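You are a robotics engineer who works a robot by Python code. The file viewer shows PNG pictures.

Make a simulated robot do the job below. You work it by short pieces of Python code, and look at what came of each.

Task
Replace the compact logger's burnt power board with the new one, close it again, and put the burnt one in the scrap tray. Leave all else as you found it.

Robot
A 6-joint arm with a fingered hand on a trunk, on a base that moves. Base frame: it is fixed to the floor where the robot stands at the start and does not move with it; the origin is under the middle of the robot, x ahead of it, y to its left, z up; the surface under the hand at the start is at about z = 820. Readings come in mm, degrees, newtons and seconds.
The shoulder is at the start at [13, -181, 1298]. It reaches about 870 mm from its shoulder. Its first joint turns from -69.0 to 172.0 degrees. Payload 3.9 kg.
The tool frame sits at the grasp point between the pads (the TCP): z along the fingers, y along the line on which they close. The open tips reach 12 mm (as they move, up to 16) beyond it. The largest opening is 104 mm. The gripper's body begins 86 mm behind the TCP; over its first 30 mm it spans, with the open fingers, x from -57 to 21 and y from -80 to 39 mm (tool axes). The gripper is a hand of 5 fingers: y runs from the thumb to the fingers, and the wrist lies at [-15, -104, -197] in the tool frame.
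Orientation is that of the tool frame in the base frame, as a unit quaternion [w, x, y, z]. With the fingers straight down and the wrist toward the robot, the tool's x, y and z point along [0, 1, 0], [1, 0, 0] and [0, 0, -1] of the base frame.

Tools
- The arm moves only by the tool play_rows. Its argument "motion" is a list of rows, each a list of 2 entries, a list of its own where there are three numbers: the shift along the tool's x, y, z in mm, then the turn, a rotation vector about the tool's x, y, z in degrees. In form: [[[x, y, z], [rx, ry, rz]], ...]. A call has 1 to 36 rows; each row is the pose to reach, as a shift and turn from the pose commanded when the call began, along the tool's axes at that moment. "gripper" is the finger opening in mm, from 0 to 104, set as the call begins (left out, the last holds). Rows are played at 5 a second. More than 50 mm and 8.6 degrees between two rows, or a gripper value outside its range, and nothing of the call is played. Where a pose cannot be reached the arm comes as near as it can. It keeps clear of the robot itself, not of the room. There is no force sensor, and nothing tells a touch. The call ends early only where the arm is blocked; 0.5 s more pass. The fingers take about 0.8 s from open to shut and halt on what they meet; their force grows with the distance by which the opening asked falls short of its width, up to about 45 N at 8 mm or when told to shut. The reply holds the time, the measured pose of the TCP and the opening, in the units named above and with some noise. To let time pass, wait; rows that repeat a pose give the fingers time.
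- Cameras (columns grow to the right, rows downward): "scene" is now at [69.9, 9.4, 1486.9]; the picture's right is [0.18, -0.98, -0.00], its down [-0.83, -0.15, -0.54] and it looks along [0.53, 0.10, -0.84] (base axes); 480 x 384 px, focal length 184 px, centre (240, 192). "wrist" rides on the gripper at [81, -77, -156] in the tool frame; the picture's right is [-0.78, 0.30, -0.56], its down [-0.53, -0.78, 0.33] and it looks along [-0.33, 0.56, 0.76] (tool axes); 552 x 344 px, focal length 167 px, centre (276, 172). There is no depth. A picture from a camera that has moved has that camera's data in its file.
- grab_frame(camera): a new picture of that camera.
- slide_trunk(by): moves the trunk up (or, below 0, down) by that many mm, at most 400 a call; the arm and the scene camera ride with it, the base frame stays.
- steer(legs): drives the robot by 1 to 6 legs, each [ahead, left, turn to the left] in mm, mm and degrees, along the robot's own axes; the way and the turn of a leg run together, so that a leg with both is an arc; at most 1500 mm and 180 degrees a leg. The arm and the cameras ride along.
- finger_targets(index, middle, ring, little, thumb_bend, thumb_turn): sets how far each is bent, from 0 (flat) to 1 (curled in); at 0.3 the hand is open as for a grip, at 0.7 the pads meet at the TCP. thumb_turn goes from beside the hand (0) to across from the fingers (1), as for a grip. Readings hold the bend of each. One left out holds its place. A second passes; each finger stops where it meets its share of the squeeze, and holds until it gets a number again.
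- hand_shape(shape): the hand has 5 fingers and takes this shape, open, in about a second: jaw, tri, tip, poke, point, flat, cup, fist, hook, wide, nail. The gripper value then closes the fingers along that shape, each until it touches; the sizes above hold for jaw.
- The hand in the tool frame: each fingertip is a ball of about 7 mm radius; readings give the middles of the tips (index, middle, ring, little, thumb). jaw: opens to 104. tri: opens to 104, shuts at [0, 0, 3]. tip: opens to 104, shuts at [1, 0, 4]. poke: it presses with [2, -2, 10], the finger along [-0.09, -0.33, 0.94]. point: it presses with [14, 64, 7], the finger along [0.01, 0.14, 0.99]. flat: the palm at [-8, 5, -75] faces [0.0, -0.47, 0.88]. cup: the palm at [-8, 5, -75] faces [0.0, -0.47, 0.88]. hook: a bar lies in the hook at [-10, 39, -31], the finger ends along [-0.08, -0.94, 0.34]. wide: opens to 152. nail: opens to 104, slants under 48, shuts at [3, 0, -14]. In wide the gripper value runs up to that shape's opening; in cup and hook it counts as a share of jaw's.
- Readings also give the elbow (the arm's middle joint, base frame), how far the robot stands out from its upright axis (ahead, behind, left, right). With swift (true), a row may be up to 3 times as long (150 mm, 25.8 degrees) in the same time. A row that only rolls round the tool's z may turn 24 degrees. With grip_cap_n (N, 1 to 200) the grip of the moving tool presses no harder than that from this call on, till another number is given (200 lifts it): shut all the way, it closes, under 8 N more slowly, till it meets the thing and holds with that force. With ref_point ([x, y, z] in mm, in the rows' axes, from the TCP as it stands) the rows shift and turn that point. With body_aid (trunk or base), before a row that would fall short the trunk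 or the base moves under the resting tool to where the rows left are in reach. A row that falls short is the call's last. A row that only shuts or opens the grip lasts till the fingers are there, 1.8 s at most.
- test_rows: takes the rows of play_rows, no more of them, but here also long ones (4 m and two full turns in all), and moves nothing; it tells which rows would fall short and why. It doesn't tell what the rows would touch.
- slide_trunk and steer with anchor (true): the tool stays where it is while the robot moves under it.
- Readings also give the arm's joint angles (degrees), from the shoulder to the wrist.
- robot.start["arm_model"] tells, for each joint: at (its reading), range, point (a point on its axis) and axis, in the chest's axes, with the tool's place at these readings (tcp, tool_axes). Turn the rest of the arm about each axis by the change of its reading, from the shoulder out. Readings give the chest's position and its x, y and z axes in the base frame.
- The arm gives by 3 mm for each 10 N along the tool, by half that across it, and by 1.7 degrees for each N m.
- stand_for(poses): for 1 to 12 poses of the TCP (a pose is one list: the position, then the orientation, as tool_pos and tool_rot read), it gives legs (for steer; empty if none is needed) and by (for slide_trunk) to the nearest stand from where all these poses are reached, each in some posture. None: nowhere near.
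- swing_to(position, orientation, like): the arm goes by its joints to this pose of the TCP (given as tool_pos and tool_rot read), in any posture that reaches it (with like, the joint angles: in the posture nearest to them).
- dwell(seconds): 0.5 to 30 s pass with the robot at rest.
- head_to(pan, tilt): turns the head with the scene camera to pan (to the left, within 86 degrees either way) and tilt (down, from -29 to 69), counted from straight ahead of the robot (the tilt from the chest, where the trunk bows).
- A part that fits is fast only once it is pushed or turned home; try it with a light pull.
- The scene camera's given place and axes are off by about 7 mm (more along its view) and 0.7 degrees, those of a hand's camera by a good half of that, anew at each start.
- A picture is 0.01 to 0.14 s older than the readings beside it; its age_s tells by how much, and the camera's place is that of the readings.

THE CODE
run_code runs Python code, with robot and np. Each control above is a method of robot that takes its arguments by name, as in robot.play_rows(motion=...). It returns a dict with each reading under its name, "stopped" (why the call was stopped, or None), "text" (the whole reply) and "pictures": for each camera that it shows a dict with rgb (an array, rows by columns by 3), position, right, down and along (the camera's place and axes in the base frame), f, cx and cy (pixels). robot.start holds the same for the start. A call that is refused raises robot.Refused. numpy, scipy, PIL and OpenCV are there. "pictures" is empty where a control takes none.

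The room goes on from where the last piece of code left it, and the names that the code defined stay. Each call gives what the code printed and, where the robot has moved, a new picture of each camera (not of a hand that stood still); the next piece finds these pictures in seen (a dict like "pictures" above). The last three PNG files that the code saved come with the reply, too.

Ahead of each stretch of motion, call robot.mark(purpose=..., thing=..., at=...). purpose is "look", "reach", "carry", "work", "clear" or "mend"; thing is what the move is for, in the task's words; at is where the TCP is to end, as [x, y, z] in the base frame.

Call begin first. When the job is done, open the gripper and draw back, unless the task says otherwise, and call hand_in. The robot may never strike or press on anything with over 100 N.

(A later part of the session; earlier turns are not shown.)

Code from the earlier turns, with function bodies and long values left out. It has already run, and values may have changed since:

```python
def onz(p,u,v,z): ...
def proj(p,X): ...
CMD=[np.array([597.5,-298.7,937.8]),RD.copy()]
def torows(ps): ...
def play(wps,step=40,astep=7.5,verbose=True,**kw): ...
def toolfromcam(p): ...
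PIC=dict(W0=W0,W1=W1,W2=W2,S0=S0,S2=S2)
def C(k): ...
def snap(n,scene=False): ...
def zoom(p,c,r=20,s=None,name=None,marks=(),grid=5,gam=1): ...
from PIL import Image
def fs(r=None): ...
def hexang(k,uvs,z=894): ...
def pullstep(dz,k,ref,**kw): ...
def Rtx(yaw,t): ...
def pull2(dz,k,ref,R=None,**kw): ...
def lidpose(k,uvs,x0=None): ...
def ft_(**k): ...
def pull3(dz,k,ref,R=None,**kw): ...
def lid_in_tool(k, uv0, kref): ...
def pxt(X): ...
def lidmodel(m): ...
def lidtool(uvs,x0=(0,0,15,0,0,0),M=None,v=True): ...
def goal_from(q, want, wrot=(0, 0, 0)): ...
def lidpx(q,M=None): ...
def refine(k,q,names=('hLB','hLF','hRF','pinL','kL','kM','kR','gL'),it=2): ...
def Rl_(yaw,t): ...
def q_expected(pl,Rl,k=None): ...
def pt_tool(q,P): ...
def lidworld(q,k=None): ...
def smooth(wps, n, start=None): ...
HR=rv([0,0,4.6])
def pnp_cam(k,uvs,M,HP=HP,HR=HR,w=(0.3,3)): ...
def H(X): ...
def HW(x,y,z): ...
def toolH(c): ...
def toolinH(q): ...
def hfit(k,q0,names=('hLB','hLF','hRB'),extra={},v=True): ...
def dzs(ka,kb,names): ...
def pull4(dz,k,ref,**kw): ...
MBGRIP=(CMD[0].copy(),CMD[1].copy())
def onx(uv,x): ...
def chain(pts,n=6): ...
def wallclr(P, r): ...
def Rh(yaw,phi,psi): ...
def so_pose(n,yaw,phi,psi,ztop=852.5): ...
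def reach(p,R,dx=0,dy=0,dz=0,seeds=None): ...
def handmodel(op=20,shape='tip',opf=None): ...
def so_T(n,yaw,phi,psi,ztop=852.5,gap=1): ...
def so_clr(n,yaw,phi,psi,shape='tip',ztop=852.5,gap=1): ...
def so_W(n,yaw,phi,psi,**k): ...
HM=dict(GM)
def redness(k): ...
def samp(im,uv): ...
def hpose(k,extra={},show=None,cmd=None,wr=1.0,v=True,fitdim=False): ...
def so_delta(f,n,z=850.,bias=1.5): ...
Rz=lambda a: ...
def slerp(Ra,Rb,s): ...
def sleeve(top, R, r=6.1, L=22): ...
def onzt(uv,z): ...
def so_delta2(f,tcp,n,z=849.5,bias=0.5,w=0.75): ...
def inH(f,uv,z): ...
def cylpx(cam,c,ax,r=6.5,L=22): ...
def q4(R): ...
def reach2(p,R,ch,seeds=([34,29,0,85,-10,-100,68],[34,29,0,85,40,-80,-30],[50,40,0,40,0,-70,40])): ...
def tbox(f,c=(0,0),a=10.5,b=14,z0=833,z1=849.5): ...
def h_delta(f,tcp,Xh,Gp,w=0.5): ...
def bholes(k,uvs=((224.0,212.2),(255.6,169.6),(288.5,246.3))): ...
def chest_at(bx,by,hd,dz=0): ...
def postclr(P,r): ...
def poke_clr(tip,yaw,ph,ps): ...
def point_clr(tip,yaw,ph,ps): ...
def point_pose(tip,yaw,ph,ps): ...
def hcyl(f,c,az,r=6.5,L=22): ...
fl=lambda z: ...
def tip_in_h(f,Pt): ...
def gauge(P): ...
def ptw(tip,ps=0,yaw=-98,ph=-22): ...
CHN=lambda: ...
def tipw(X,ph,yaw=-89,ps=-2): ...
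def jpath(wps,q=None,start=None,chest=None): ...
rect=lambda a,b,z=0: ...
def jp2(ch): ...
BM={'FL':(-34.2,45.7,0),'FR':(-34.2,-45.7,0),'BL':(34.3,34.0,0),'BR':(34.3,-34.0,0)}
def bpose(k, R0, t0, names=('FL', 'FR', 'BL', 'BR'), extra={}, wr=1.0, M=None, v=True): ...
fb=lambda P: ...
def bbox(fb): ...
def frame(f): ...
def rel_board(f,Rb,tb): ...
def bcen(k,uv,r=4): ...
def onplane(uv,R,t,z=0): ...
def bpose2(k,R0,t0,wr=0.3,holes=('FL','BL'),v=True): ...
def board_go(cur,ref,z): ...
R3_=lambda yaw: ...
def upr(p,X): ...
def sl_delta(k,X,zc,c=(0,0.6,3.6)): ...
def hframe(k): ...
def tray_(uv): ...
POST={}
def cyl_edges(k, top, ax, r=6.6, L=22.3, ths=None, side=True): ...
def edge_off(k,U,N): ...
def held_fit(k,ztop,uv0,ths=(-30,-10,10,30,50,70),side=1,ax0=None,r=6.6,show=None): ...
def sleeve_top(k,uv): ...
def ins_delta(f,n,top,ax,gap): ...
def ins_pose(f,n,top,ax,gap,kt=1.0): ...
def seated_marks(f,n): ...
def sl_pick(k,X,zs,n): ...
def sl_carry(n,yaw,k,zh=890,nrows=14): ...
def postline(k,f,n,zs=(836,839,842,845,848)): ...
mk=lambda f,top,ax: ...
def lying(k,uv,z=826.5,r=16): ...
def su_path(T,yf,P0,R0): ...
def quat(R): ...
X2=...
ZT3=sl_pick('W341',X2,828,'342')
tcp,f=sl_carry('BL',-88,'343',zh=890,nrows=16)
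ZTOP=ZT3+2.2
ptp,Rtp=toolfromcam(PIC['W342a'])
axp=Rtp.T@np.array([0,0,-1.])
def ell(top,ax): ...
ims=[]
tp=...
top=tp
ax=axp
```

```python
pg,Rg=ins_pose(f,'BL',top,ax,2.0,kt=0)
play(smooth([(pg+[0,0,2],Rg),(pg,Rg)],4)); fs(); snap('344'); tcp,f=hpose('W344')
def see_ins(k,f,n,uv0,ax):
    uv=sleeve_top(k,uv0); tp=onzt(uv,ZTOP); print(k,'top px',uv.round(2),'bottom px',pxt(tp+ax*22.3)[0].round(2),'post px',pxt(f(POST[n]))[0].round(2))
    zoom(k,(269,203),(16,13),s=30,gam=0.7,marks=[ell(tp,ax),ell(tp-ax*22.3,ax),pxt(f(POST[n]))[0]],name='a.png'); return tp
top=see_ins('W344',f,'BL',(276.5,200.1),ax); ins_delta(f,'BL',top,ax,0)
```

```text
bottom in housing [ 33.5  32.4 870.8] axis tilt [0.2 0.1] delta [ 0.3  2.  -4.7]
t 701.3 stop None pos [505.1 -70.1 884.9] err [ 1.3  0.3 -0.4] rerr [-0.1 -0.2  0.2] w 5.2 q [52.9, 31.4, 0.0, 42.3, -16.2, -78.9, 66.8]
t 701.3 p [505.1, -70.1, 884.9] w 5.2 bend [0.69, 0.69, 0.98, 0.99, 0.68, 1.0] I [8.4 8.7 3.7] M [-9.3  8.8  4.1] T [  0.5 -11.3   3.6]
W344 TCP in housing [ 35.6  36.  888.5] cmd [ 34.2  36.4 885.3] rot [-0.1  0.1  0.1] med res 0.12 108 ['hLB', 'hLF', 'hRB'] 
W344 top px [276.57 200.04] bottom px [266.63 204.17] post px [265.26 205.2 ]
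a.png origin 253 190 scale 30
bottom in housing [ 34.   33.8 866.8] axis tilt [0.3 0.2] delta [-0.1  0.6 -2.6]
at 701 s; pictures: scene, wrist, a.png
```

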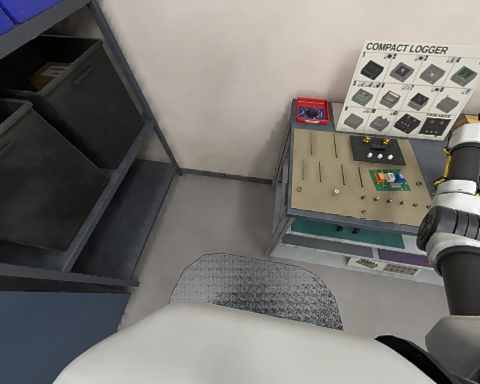

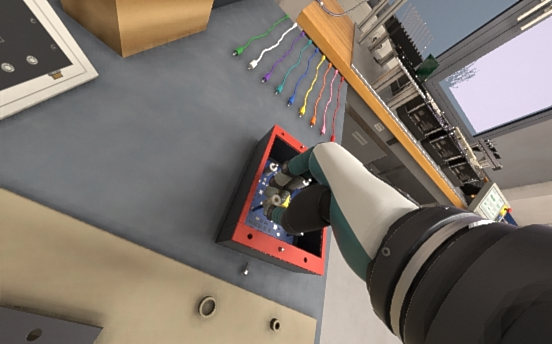

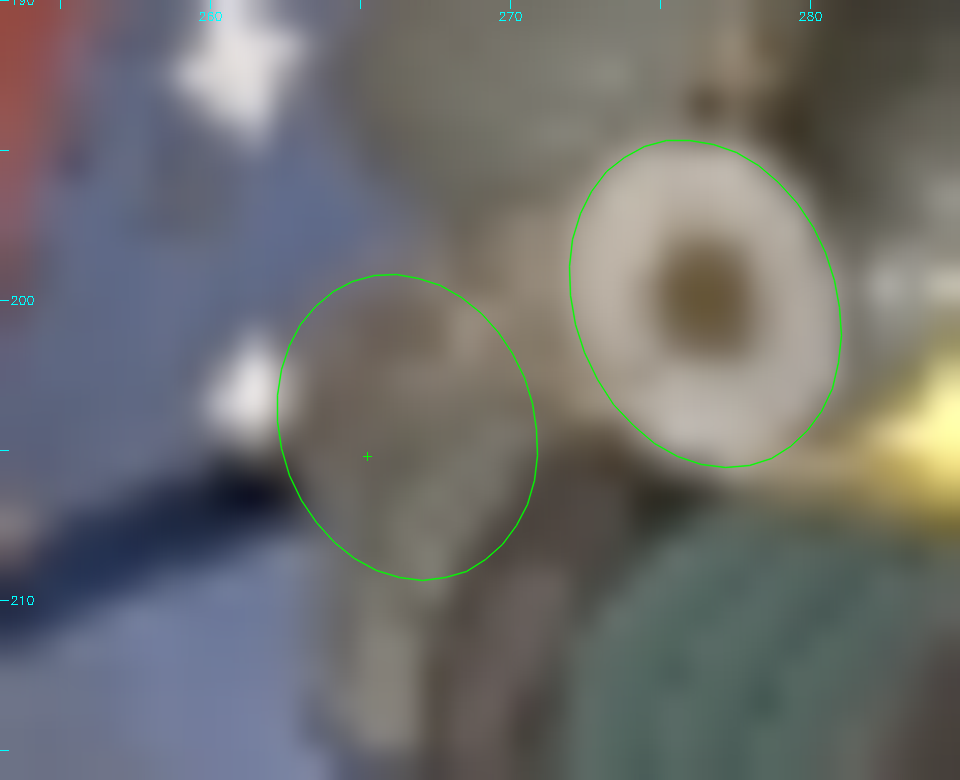

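```python
p0=CMD[0]+HR@np.array([0.1,0.9,0])
play([(p0+[0,0,-z],CMD[1]) for z in (0.3,1.5,3.5,6)]); fs(); snap('345'); tcp,f=hpose('W345')
top=see_ins('W345',f,'BL',(276.5,200.1),ax); ins_delta(f,'BL',top,ax,0)
```

```text
t 702.8 stop None pos [504.  -67.5 879. ] err [ 0.1  2.  -0.3] rerr [-0.1 -0.2  0.2] w 5.2 q [52.6, 31.2, 0.0, 41.7, -16.4, -78.2, 67.3]
t 702.8 p [504.0, -67.5, 879.0] w 5.2 bend [0.69, 0.69, 0.98, 0.99, 0.68, 1.0] I [8.4 8.7 3.7] M [-9.3  8.8  4.1] T [  0.5 -11.3   3.6]
W345 TCP in housing [ 35.6  37.1 881.8] cmd [ 34.3  37.3 879.3] rot [-0.2  0.   0.1] med res 0.11 107 ['hLB', 'hLF', 'hRB'] 
W345 top px [276.56 199.99] bottom px [266.62 204.12] post px [268.25 203.27]
a.png origin 253 190 scale 30
bottom in housing [ 34.   34.8 860.1] axis tilt [0.3 0.2] delta [-0.2 -0.4  4.1]
at 703 s; pictures: scene, wrist, a.png
```

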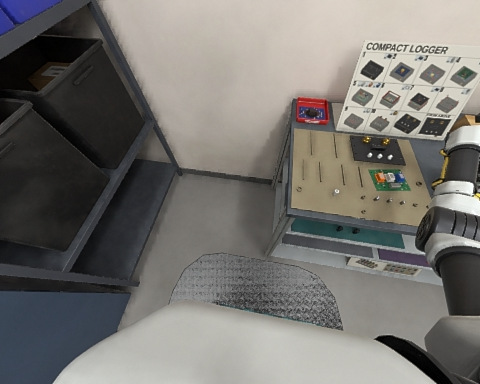

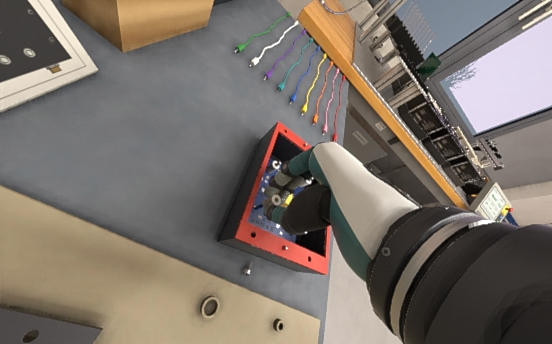

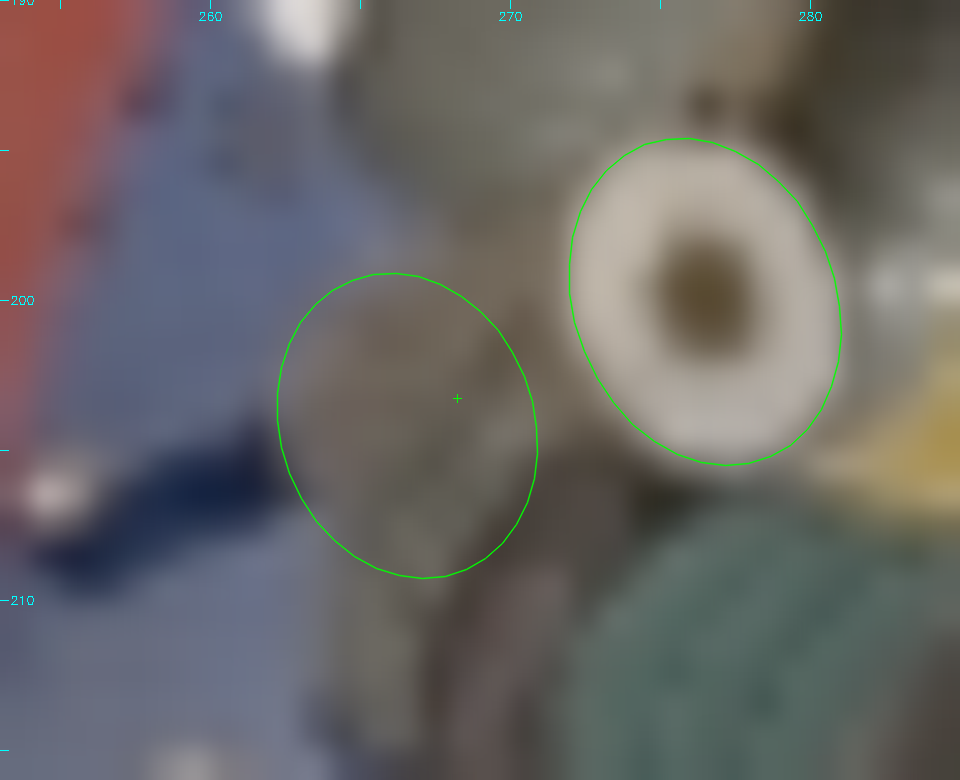

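```python
p0=CMD[0]+HR@np.array([-0.1,-0.2,0])
play([(p0+[0,0,-z],CMD[1]) for z in (2,5,7)]); snap('346'); print(sleeve_top('W346',(276.5,200)))
robot.mark(purpose='clear',thing='standoff',at=[float(p0[0]),float(p0[1]),905.])
play([(CMD[0],CMD[1])]*3,gripper=14); fs(); snap('347'); tcp,f=hpose('W347')
a=zoom('W346',(268,203),(20,16),s=14,gam=0.6); b=zoom('W347',(268,203),(20,16),s=14,gam=0.6,marks=seated_marks(f,'BL'))
Image.fromarray(np.hstack([a,b])).save('a.png')
```

```text
t 703.7 stop None pos [504.4 -68.9 874.5] err [0.6 0.8 2.2] rerr [-0.1 -0.2  0.2] w 5.2 q [52.4, 31.0, 0.0, 40.7, -16.5, -77.1, 67.8]
[276.46 199.95]
t 705.2 stop None pos [504.4 -68.7 874.4] err [0.6 1.  2.1] rerr [-0.1 -0.2  0.2] w 13.5 q [52.4, 31.0, 0.0, 40.7, -16.5, -77.1, 67.8]
t 705.2 p [504.4, -68.7, 874.4] w 13.5 bend [0.65, 0.65, 0.95, 0.97, 0.65, 1.0] I [ 9.2 13.6  4. ] M [-8.5 14.2  4.2] T [ -0.3 -15.    2.9]
W347 TCP in housing [ 35.4  36.7 875.1] cmd [ 34.2  37.1 872.3] rot [-0.2  0.1  0.1] med res 0.13 107 ['hLB', 'hLF', 'hRB']
at 705 s; pictures: scene, wrist, a.png
```

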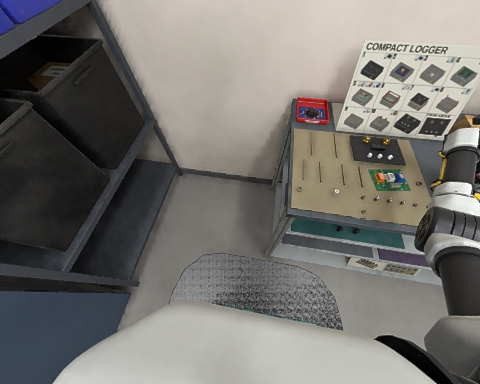

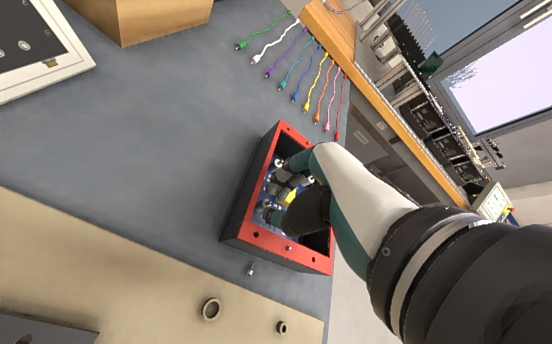

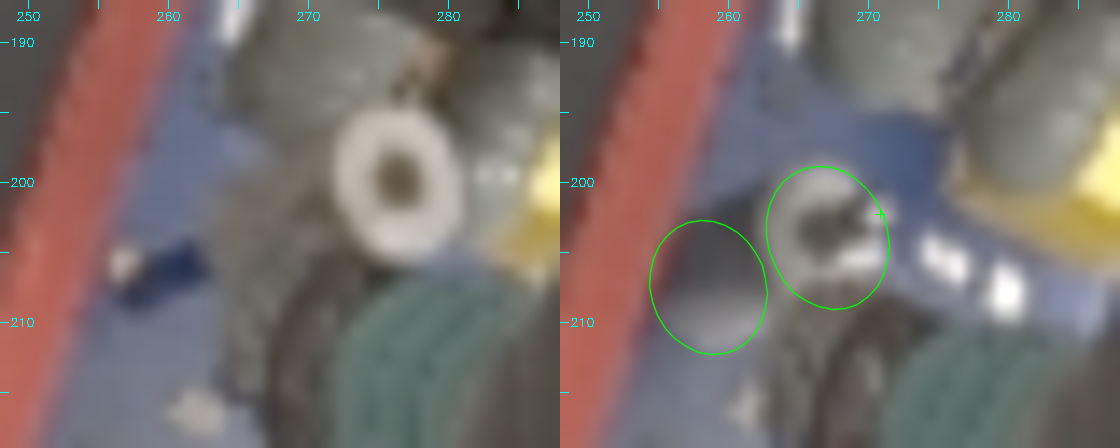

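```python
p=C('S339'); uv=np.array([336.6,190.3]); print(onz(p,*uv,850))
RP=R3_(-42.4); XS=np.array([421.5,332.5,850]); d=np.r_[XS[:2],844]-RP@np.array([1,1.5,3.6]); p0,R0=CMD[0].copy(),CMD[1].copy()
w=[(p0+[0,0,28],R0),(p0+[-5,25,45],slerp(R0,RP,.08)),(np.array([455,180,915.]),slerp(R0,RP,.6)),(d+[3,-20,50],slerp(R0,RP,.96)),(d+[0,0,26],RP)]
sm=smooth(w,18); t=robot.test_rows(motion=torows([(a,b) for a,b,_ in sm]+[(d,RP)]))['text']; print(t); o=jpath(w+[(d,RP)]); print(max(x[0] for x in o),min(x[2] for x in o),o[-1])
if t.startswith('every'):
    robot.mark(purpose='reach',thing='standoff',at=[float(v) for v in d])
    play(sm[:4],astep=8.4,verbose=False); play(sm[4:],astep=8.4,gripper=28,grip_cap_n=200); fs(); snap('348')
    p=C('W348'); uv=sleeve_top('W348',proj(p,XS)); X2=onz(p,*uv,850); print(uv,X2); zoom('W348',uv,(24,20),gam=0.8,name='a.png',marks=[uv])
```

```text
[422.45 333.91 850.  ]
would fall short: row 16, 17, 18, 19 (row 16: the arm would meet the robot's body; short by 18.0 mm and 2.0 degrees; the last pose is in reach with the trunk moved by 100.0 mm; with body_aid the robot looks for a place from which the rows are in reach)
fingertips at the last pose, as now bent (base frame): [[436.0, 330.0, 844.0], [424.0, 317.0, 844.0], [396.0, 321.0, 903.0], [387.0, 313.0, 909.0], [409.0, 343.0, 844.0]]
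0.0 (75, 'logger', 13) (np.float64(0.0), [11, -15, 113, -39, -87, 30], (94, 'bench', 13))
at 705 s; pictures: scene, wrist
```

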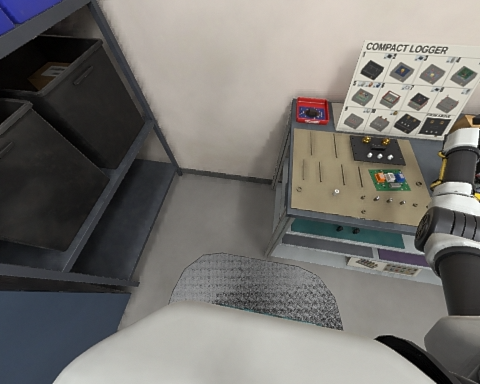

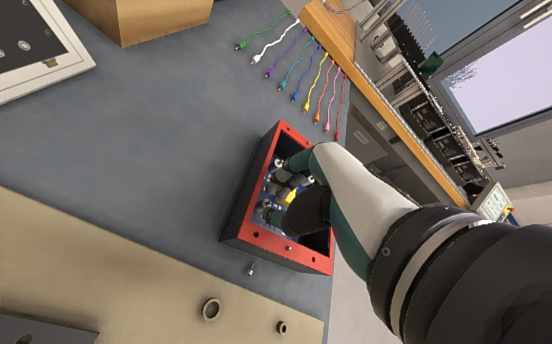

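```python
XS=np.array([422.2,333.5,850])
def way4(yaw):
    RP=R3_(yaw); d=np.r_[XS[:2],844]-RP@np.array([1,1.5,3.6])
    return [(p0+[0,0,28],R0),(p0+[-5,25,45],slerp(R0,RP,.08)),(np.array([465,180,915.]),slerp(R0,RP,.6)),(d+[3,-20,50],slerp(R0,RP,.96)),(d+[0,0,26],RP)],d,RP
for yaw in (-90,-70,-25,-10,5,20,40):
    w,d,RP=way4(yaw); sm=smooth(w,20); o=jpath(w+[(d,RP)])
    print(yaw,max(x[0] for x in o),o[-1][1],robot.test_rows(motion=torows([(a,b) for a,b,_ in sm]+[(d,RP)]))['text'][:150].split('\n')[0])
```

```text
-90 0.0 [23, -17, 92, -59, -106, 75] would fall short: row 17, 18, 19, 20, 21 (row 17: the arm would meet the robot's body; short by 6.0 mm and 0.0 degrees; the last pose is in reach with
-70 0.0 [17, -18, 102, -55, -95, 56] would fall short: row 17, 18, 19, 20, 21 (row 17: the arm would meet the robot's body; short by 16.0 mm and 1.0 degrees; another posture of the arm re
-25 0.0 [9, -10, 119, -24, -87, 16] would fall short: row 19, 20, 21 (row 19: the arm would meet the robot's body; short by 7.0 mm and 1.0 degrees; no clear posture reaches the last pose
-10 0.0 [8, -3, 123, -8, -88, 6] every row is in reach
5 0.0 [7, 7, 124, 9, -89, 0] every row is in reach
20 0.0 [7, 16, 124, 26, -87, -7] every row is in reach
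40 0.0 [10, 26, 120, 46, -87, -21] every row is in reach
at 705 s; pictures: scene, wrist
```

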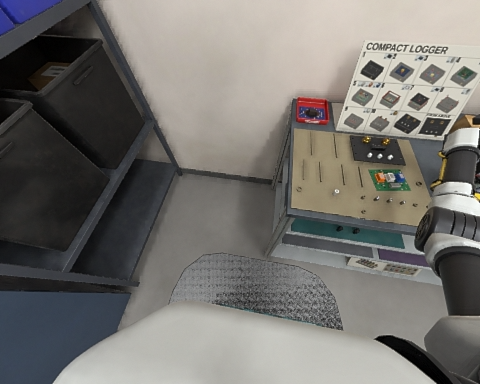

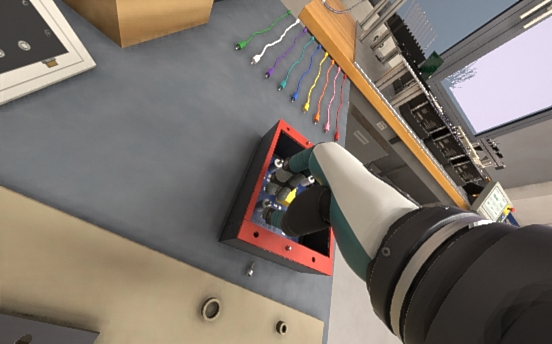

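```python
w,d,RP=way4(-5); sm=smooth(w,20)
robot.mark(purpose='reach',thing='standoff',at=[float(v) for v in d])
play(sm[:4],astep=8.4); play(sm[4:],astep=8.4,gripper=28,grip_cap_n=200); fs(); snap('348')
p=C('W348'); uv=sleeve_top('W348',proj(p,XS)); X2=onz(p,*uv,850); print(uv,X2); zoom('W348',uv,(24,20),gam=0.8,name='a.png',marks=[uv])
```

```text
t 706.5 stop None pos [496.8 -36.  916.8] err [-0.8  0.8 -0.4] rerr [-0.1 -0.   0.1] w 13.5 q [44.6, 32.9, 0.0, 63.0, -10.1, -88.2, 59.8]
t 710.9 stop None pos [420.5 332.  873.9] err [ 0.  -0.6  0.4] rerr [-0.1 -0.1 -0.2] w 26.8 q [10.7, -0.1, 0.0, 126.0, -3.3, -93.9, 3.4]
t 710.9 p [420.5, 332.0, 873.9] w 26.8 bend [0.6, 0.6, 0.95, 0.96, 0.6, 1.0] I [ 9.6 21.   4.4] M [-8.8 21.2  3.6] T [  0.  -20.4   2.1]
[263.05 204.77] [420.23 333.47 850.  ]
a.png origin 239 185 scale 25
at 711 s; pictures: scene, wrist, a.png
```

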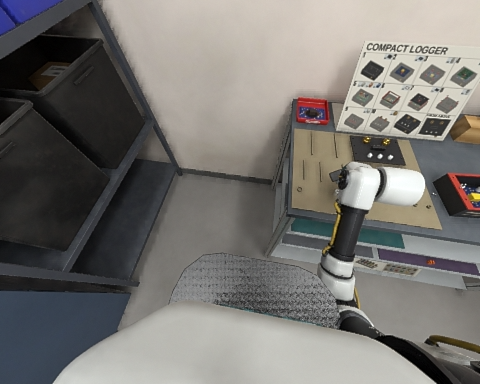

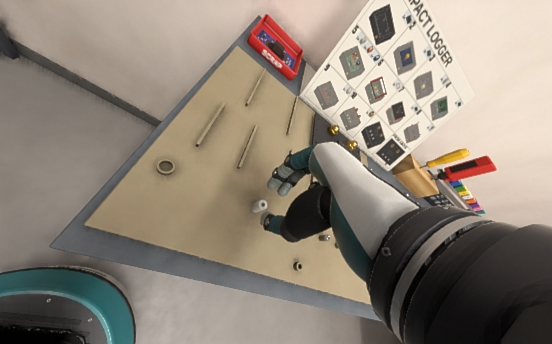

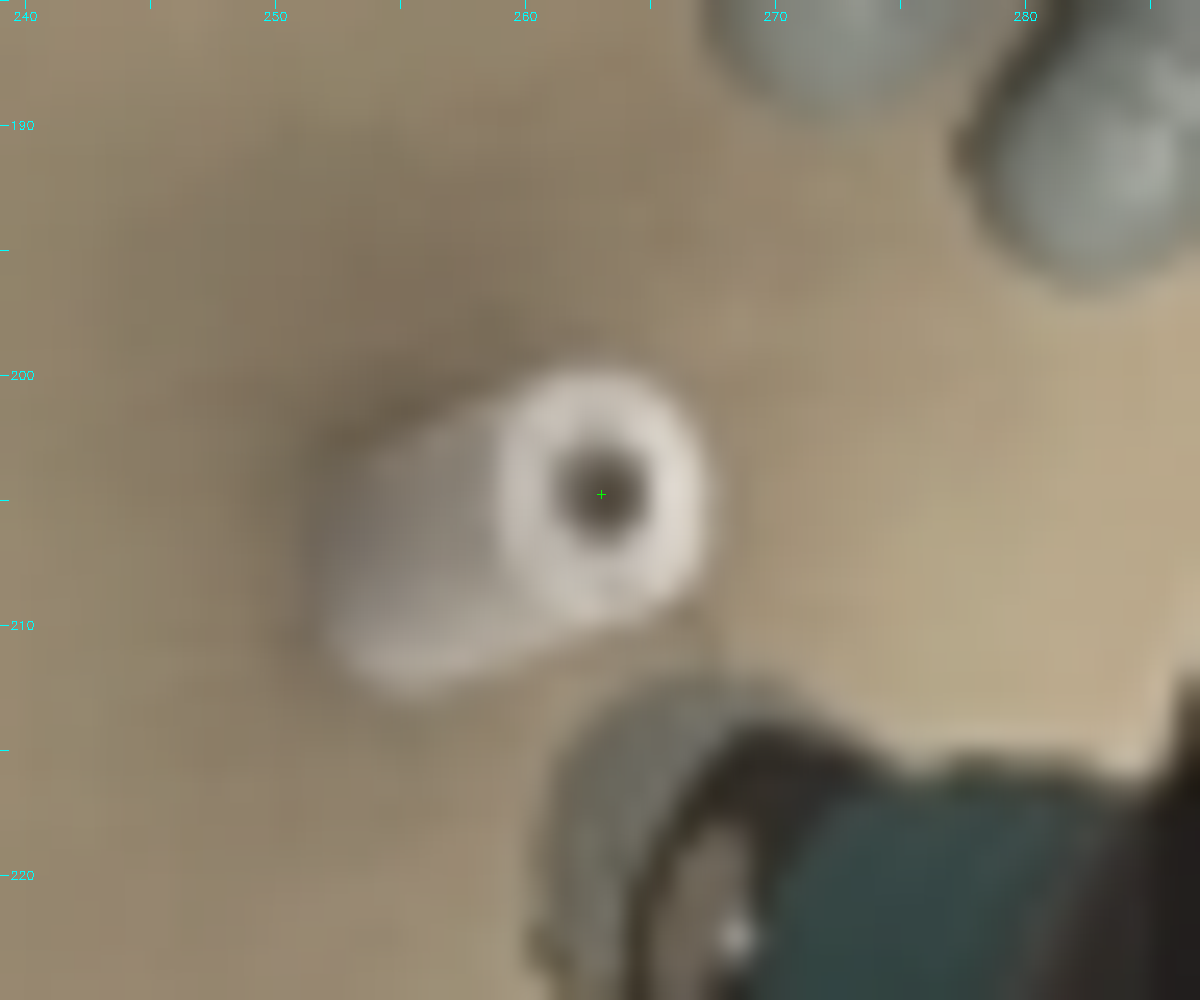

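```python
NEXT=HW(*POST['FL'][:2],870); ZT4=sl_pick('W348',X2,828,'349')
R1=R3_(-42.4); p0,R0=CMD[0].copy(),CMD[1].copy(); pf=HW(*POST['FL'][:2],0); pf[2]=0
w=[(np.r_[p0[:2]+[3,-3],885],R0),(np.r_[p0[:2]+[18,-30],905],slerp(R0,R1,.08)),(np.array([462,150,912.]),slerp(R0,R1,.65)),(pf+[5,15,910],slerp(R0,R1,.97)),(pf+[0,0,890],R1)]
sm=smooth(w,18); o=jpath(w+[(pf+[0,0,870],R1)]); print(max(x[0] for x in o),[x[1][1] for x in o],robot.test_rows(motion=torows([(a,b) for a,b,_ in sm]+[(pf+[0,0,870],R1)]))['text'])
```

```text
[ -1.08   0.79 -27.  ]
t 712.1 stop None pos [419.2 332.6 846.5] err [-0.2 -0.8 -0. ] rerr [-0.1 -0.1 -0.2] w 26.8 q [7.7, -0.2, 0.0, 123.6, -3.4, -88.6, 3.7]
t 712.1 p [419.2, 332.6, 846.5] w 26.8 bend [0.6, 0.6, 0.95, 0.96, 0.6, 1.0] I [ 9.6 21.   4.4] M [-8.8 21.2  3.6] T [  0.  -20.4   2.1]
[274.99 199.83] [419.06 334.71 850.  ] [-1.47  0.98  0.62]
t 712.8 stop None pos [417.4 334.8 847.5] err [-1.   0.7  1. ] rerr [-0.1 -0.1 -0. ] w 13.0 q [7.5, -0.7, 0.0, 123.9, -3.8, -88.6, 3.4]
t 712.8 p [417.4, 334.8, 847.5] w 13.0 bend [0.65, 0.65, 0.95, 0.96, 0.65, 1.0] I [ 9.6 13.   4.8] M [-9.1 13.6  4.5] T [ -0.2 -13.9   3.1]
t 714.0 stop None pos [417.5 334.7 858.5] err [-0.9  0.6  1. ] rerr [-0.1 -0.1 -0.2] w 4.3 q [8.7, -0.6, 0.0, 125.1, -3.8, -90.9, 3.3]
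t 714.0 p [417.5, 334.7, 858.5] w 4.3 bend [0.68, 0.69, 0.98, 0.99, 0.68, 1.0] I [ 9.8 10.9  3.7] M [-9.9  9.3  4.5] T [ -0.5 -11.5   3.2]
top z in tool -3.0863935697983993
0.0 [1, 1, 5, 8, 13, 17, 22, 26, 29, 32, 35, 39, 44, 48, 51, 54, 56, 58, 59, 60, 60, 59, 57] every row is in reach
fingertips at the last pose, as now bent (base frame): [[448.0, -66.0, 866.0], [435.0, -79.0, 866.0], [411.0, -78.0, 930.0], [403.0, -87.0, 936.0], [427.0, -59.0, 867.0]]
at 714 s; pictures: scene, wrist, a.png
```

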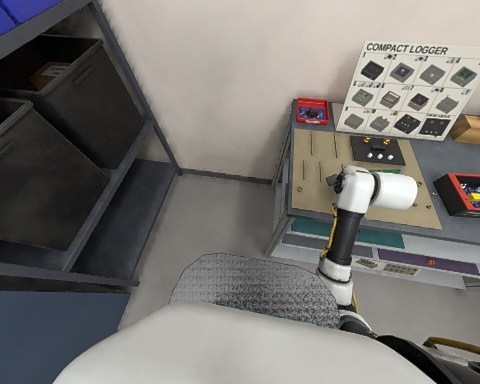

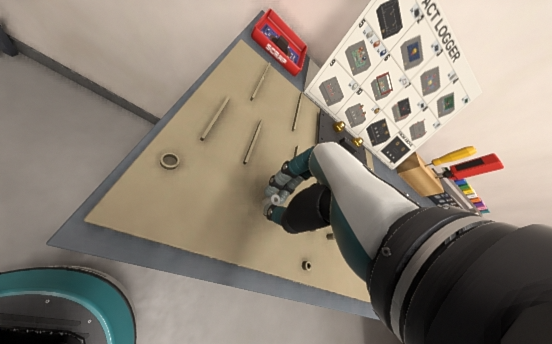

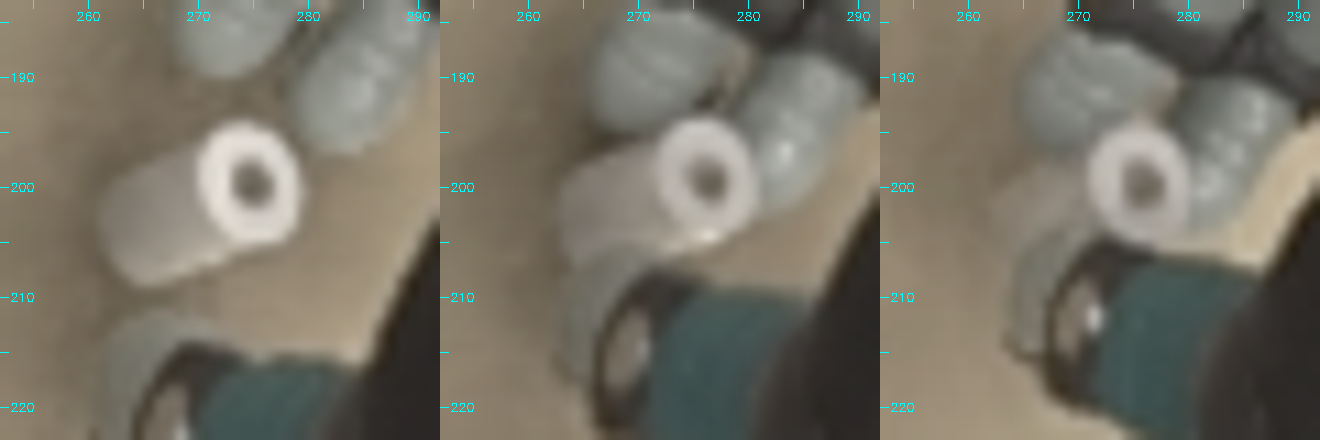

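```python
ZTOP=0.7; ptp,Rtp=toolfromcam(PIC['W349a']); axp=Rtp.T@np.array([0,0,-1.])
play(sm,astep=8.4); fs(); snap('350'); tcp,f=hpose('W350')
ax=axp; top=see_ins('W350',f,'FL',(275.7,199.8),ax); ins_delta(f,'FL',top,ax,0)
uv=sleeve_top('W349c',(275.7,199.8)); tp=onzt(uv,ZTOP); print(uv); zoom('W349c',(269,203),(16,13),s=30,gam=0.9,marks=[ell(tp,ax),ell(tp-ax*22.3,ax)],name='b.png')
```

```text
t 718.0 stop None pos [435.6 -67.8 888. ] err [ 0.8 -1.7 -2. ] rerr [-0.1  0.2  0. ] w 4.5 q [11.8, 59.5, 0.0, 85.2, 33.0, -65.4, 42.5]
t 718.0 p [435.6, -67.8, 888.0] w 4.5 bend [0.67, 0.68, 0.98, 1.0, 0.68, 1.0] I [ 9.8 10.9  3.7] M [-8.2  9.3  3.5] T [ -0.5 -11.5   3.2]
W350 TCP in housing [-32.9  45.9 891.4] cmd [-34.3  46.2 890. ] rot [-0.1  0.  -0.1] med res 0.17 95 ['hLB', 'hLF'] 
W350 top px [276.14 199.53] bottom px [266.33 203.67] post px [262.94 207.36]
a.png origin 253 190 scale 30
bottom in housing [-31.6  42.5 868.5] axis tilt [0.1 0.1] delta [-2.7  3.7 -4.3]
[275.98 200.13]
b.png origin 253 190 scale 30
at 718 s; pictures: scene, wrist, a.png, b.png
```

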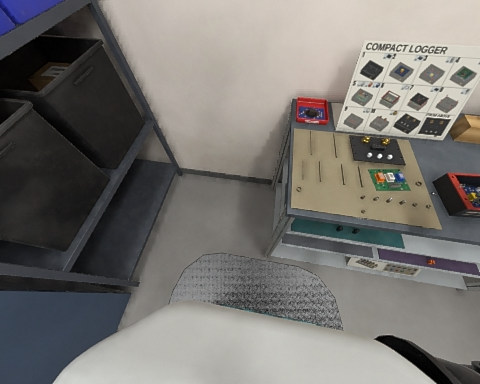

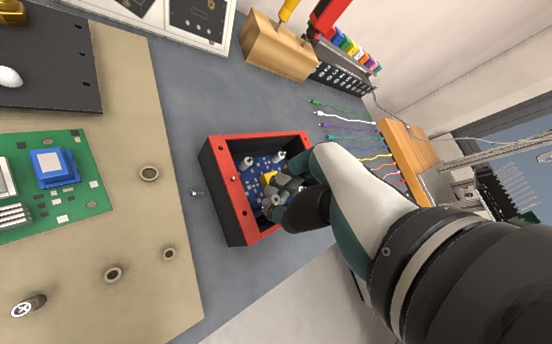

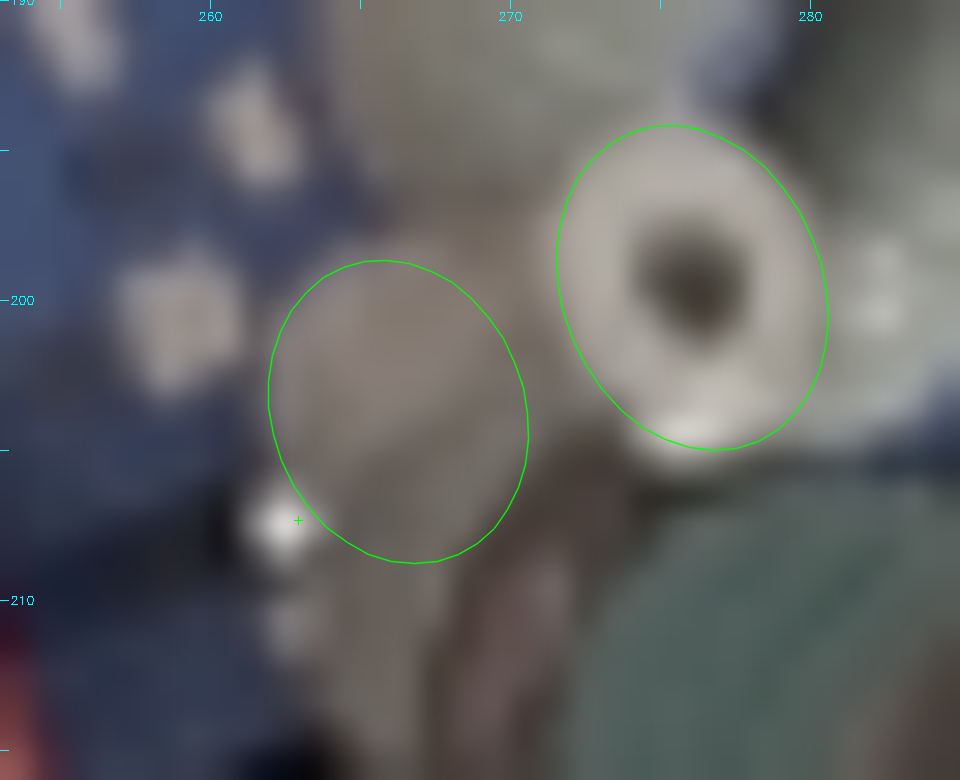

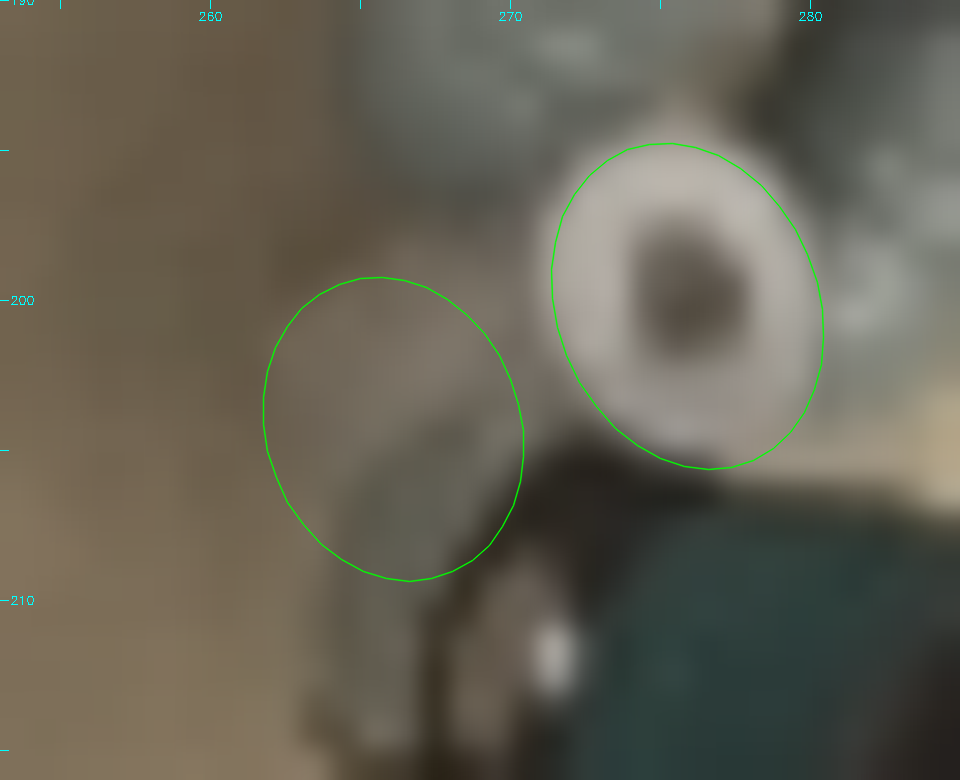

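```python
pg,Rg=ins_pose(f,'FL',top,ax,2.0,kt=0)
play([(CMD[0]*.4+pg*.6+[0,0,1.2],Rg),(pg+[0,0,1],Rg),(pg,Rg)]); fs(); snap('351'); tcp,f=hpose('W351')
top=see_ins('W351',f,'FL',(276.1,199.6),ax); ins_delta(f,'FL',top,ax,0)
```

```text
bottom in housing [-31.6  42.5 868.5] axis tilt [0.1 0.1] delta [-2.7  3.7 -2.3]
t 718.9 stop None pos [433.6 -62.2 887.2] err [ 1.8  0.4 -0.5] rerr [-0.2  0.1 -0.1] w 4.5 q [10.0, 60.2, 0.0, 86.7, 33.1, -65.0, 44.3]
t 718.9 p [433.6, -62.2, 887.2] w 4.5 bend [0.67, 0.68, 0.98, 1.0, 0.68, 1.0] I [ 9.8 10.9  3.7] M [-8.2  9.3  3.5] T [ -0.5 -11.5   3.2]
W351 TCP in housing [-35.4  50.  889.8] cmd [-37.   50.  887.7] rot [0.  0.1 0. ] med res 0.19 93 ['hLB', 'hLF'] 
W351 top px [276.18 199.56] bottom px [266.38 203.7 ] post px [265.28 204.26]
a.png origin 253 190 scale 30
bottom in housing [-34.2  46.5 866.9] axis tilt [ 0.1 -0. ] delta [-0.1 -0.3 -2.7]
at 719 s; pictures: scene, wrist, a.png
```

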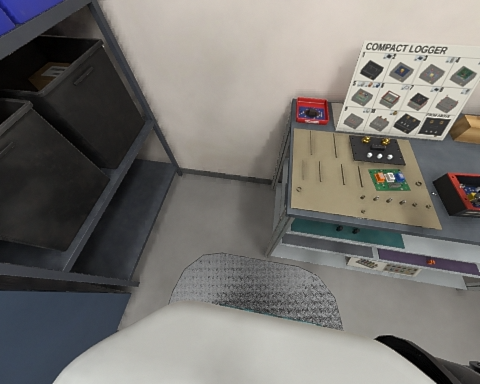

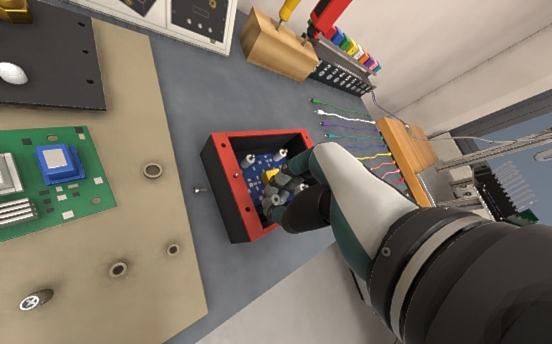

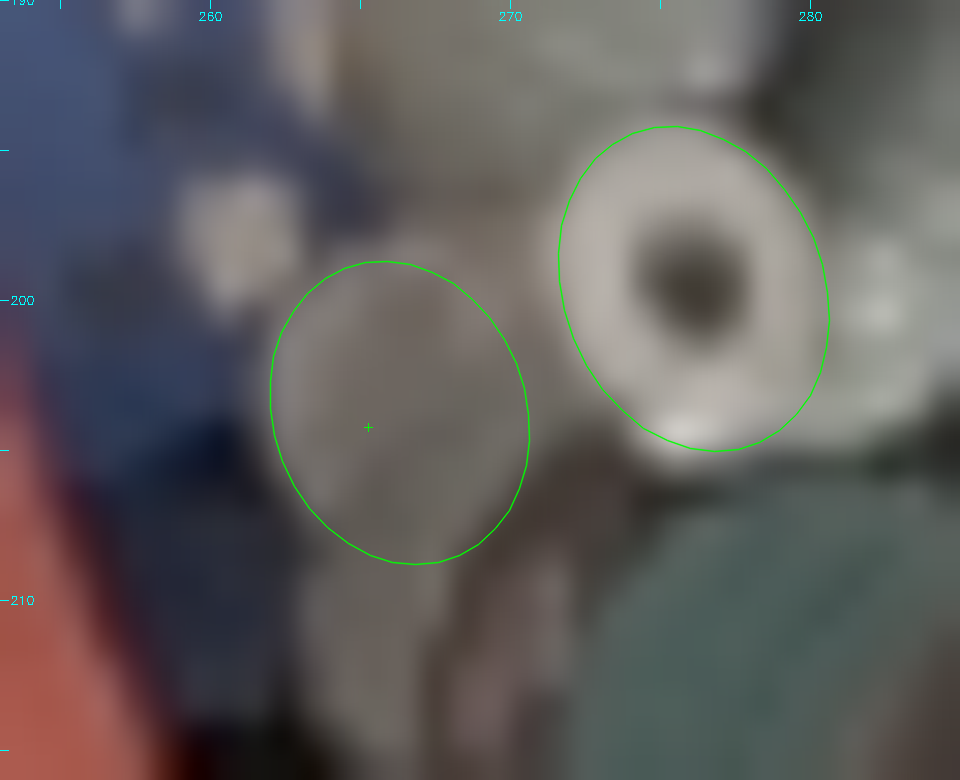

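```python
p0=CMD[0]+HR@np.array([-0.3,-0.45,0])
play([(p0+[0,0,-z],CMD[1]) for z in (0.4,1.7,3.7,6.3)]); fs(); snap('352'); tcp,f=hpose('W352')
top=see_ins('W352',f,'FL',(276.2,199.6),ax); ins_delta(f,'FL',top,ax,0)
```

```text
t 720.1 stop None pos [432.1 -63.8 882.8] err [ 0.5 -0.8  1.4] rerr [-0.2  0.1 -0.1] w 4.8 q [9.8, 59.8, 0.0, 86.2, 32.7, -64.3, 44.1]
t 720.1 p [432.1, -63.8, 882.8] w 4.8 bend [0.68, 0.69, 0.98, 1.0, 0.68, 1.0] I [9.  9.1 4.5] M [-8.2  9.3  3.5] T [ -0.5 -11.5   3.2]
W352 TCP in housing [-35.8  49.5 884.7] cmd [-37.3  49.5 881.4] rot [0.  0.1 0. ] med res 0.2 92 ['hLB', 'hLF'] 
W352 top px [275.97 200.12] bottom px [266.16 204.22] post px [266.91 203.25]
a.png origin 253 190 scale 30
bottom in housing [-35.1  46.6 861.8] axis tilt [0.1 0. ] delta [ 0.8 -0.4  2.4]
at 720 s; pictures: scene, wrist, a.png
```

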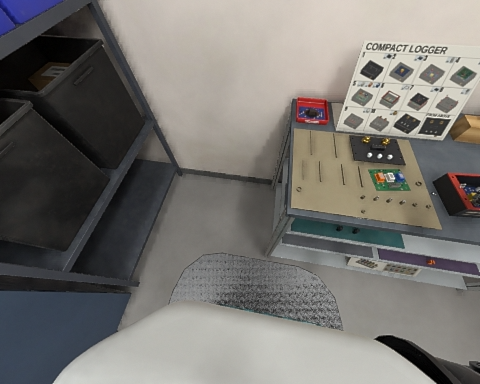

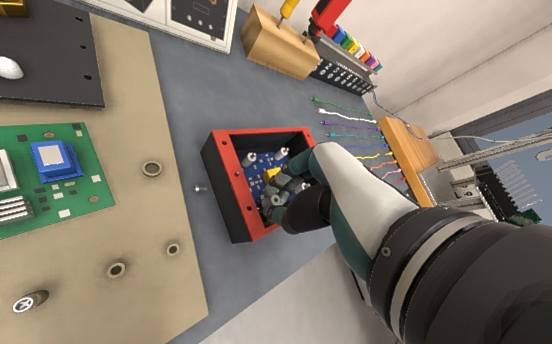

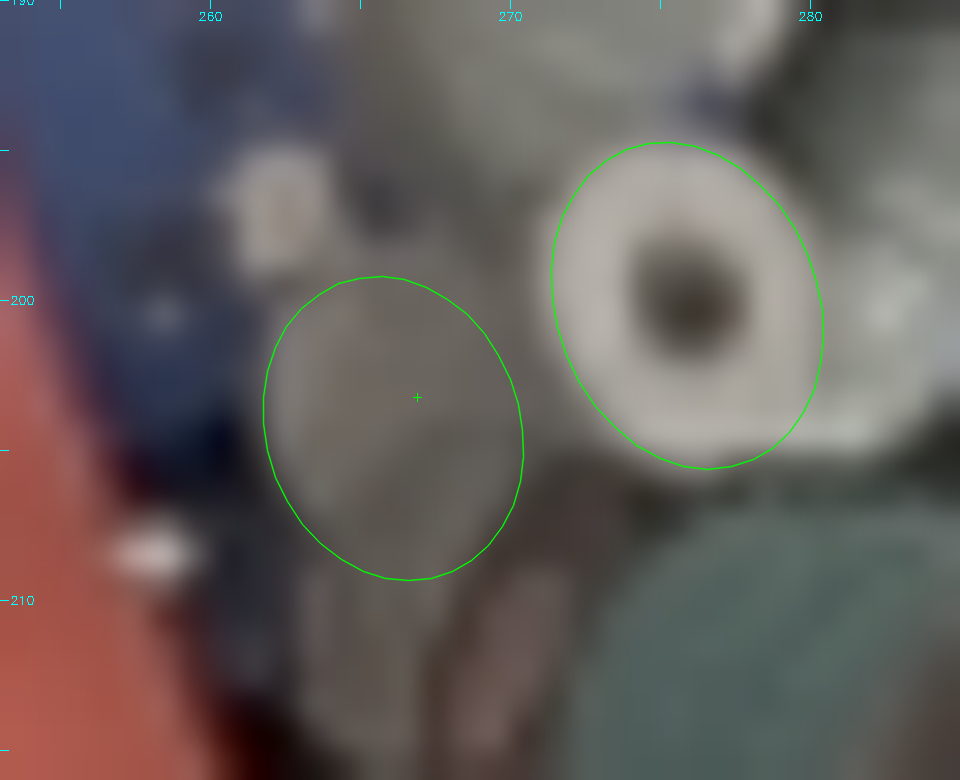

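```python
p0=CMD[0]+HR@np.array([0.4,-0.2,0])
play([(p0+[0,0,-z],CMD[1]) for z in (1.5,4,6.5,8.5)]); fs(); snap('353'); tcp,f=hpose('W353')
top=see_ins('W353',f,'FL',(276.1,200),ax); ins_delta(f,'FL',top,ax,0)
```

```text
t 721.1 stop None pos [432.9 -63.9 872.9] err [ 0.9 -0.7 -0. ] rerr [-0.1  0.2 -0.1] w 4.8 q [10.0, 58.5, 0.0, 85.2, 31.7, -63.8, 43.5]
t 721.1 p [432.9, -63.9, 872.9] w 4.8 bend [0.68, 0.69, 0.98, 1.0, 0.68, 1.0] I [9.  9.1 4.5] M [-8.2  9.3  3.5] T [ -0.5 -11.5   3.2]
W353 TCP in housing [-35.5  49.2 875.4] cmd [-36.9  49.3 872.9] rot [ 0. -0.  0.] med res 0.16 91 ['hLB', 'hLF'] 
W353 top px [275.92 200.21] bottom px [266.11 204.31] post px [270.78 201.83]
a.png origin 253 190 scale 30
bottom in housing [-34.9  46.4 852.5] axis tilt [0. 0.] delta [ 0.6 -0.2 11.8]
at 721 s; pictures: scene, wrist, a.png
```

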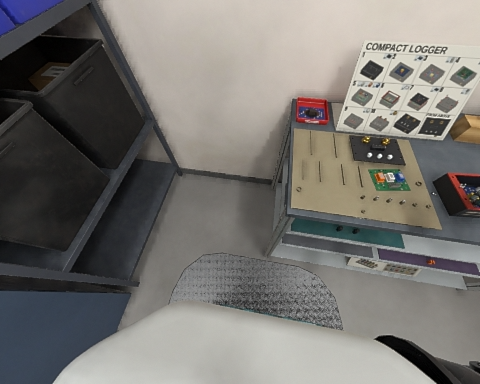

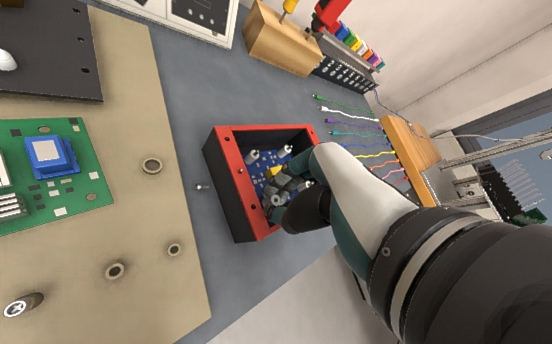

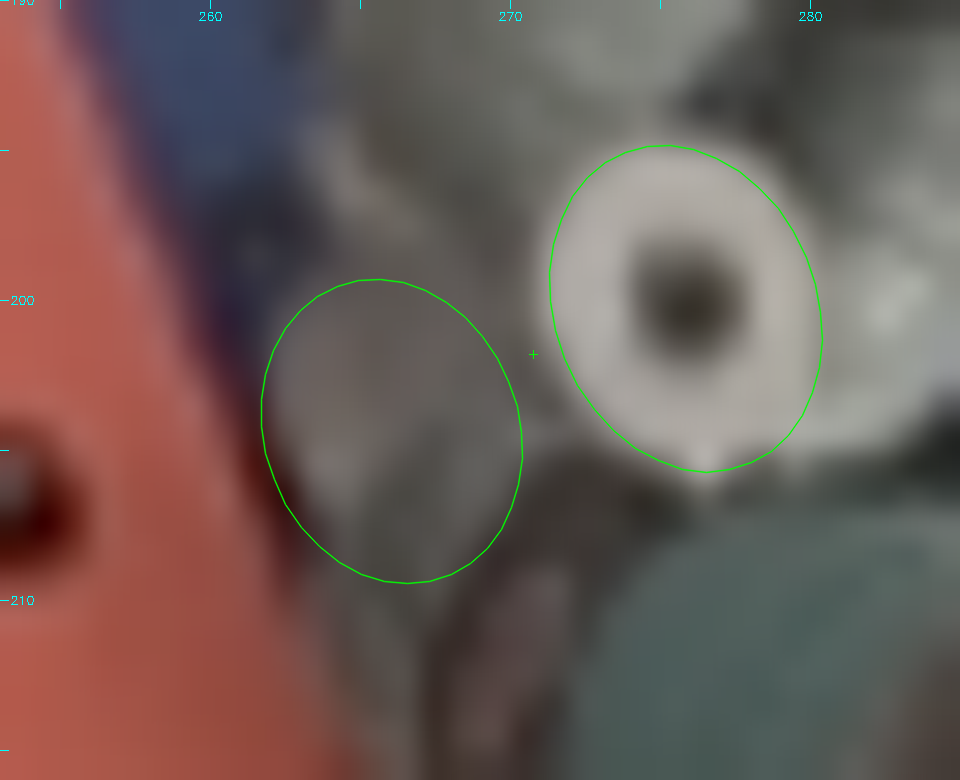

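```python
p0=CMD[0].copy(); robot.mark(purpose='clear',thing='standoff',at=[float(p0[0]),float(p0[1]),915.])
play([(CMD[0],CMD[1])]*3,gripper=14); fs()
play(smooth([(p0+[0,0,20],CMD[1]),(p0+[10,6,45],R3_(-50))],5)); snap('354'); tcp,f=hpose('W354')
zoom('W354',pxt(f(np.array([0,0,-25.])))[0],(55,45),gam=0.7,marks=sum([seated_marks(f,n) for n in POST],[]),name='a.png')
print(MBGRIP); 
print(BM,HM)
```

```text
t 722.5 stop None pos [431.3 -62.8 872.9] err [-0.7  0.4 -0. ] rerr [-0.3  0.1 -0.2] w 11.5 q [9.8, 58.6, 0.0, 85.4, 31.7, -63.7, 43.7]
t 722.5 p [431.3, -62.8, 872.9] w 11.5 bend [0.64, 0.64, 0.97, 0.99, 0.65, 1.0] I [ 9.  13.8  4.2] M [-7.9 13.8  4. ] T [  0.  -14.6   3.1]
t 724.2 stop None pos [442.3 -58.2 916.7] err [ 0.3 -1.  -1.2] rerr [0.1 0.2 0. ] w 11.5 q [17.9, 56.4, 0.0, 87.1, 26.9, -75.7, 47.8]
W354 TCP in housing [-25.7  54.3 920. ] cmd [-26.4  54.5 917.9] rot [-0.3  0.   0.1] med res 0.17 102 ['hLB', 'hLF'] 
a.png origin 212 138 scale 11
(array([515., 140., 844.]), array([[ 0.99,  0.16,  0.  ],
       [ 0.16, -0.99,  0.  ],
       [ 0.  ,  0.  , -1.  ]]))
{'FL': (-34.2, 45.7, 0), 'FR': (-34.2, -45.7, 0), 'BL': (34.3, 34.0, 0), 'BR': (34.3, -34.0, 0)} {'hLB': (48, 81, 0), 'hLF': (-32.3, 81, 0), 'hRB': (48, -81, 0), 'hRF': (-32.3, -81, 0), 'pinL': (7.85, 81, 5), 'pinR': (7.85, -81, 5), 'cRB': (64.6, -89.6, 0), 'cLB': (64.6, 89.6, 0), 'cLF': (-64.6, 89.6, 0), 'cRF': (-64.6, -89.6, 0), 'inLB': (58, 70.6, 0), 'inRB': (58, -70.6, 0), 'inLF': (-58, 70.6, 0), 'inRF': (-58, -70.6, 0), 'sBL': (34.3, 33.9, -24.0), 'pBL': (np.float64(33.85829795652971), np.float64(34.403363620599194), np.float64(-15.456015394363172)), 'sBR': (34.3, -33.9, -24.0), 'pBR': (np.float64(34.16584623338848), np.float64(-33.42173944841562), np.float64(-15.384873428411616)), 'sFL': (-34.2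, 45.4, -24.0), 'pFL': (np.float64(-34.29624378760674), np.float64(46.22678626547284), np.float64(-15.33247314365463)), 'sFR': (-34.2, -45.4, -24.0), 'pFR': (np.float64(-33.90807317566796), np.float64(-45.83894586372541), np.float64(-15.546228772001946))}
at 724 s; pictures: scene, wrist, a.png
```

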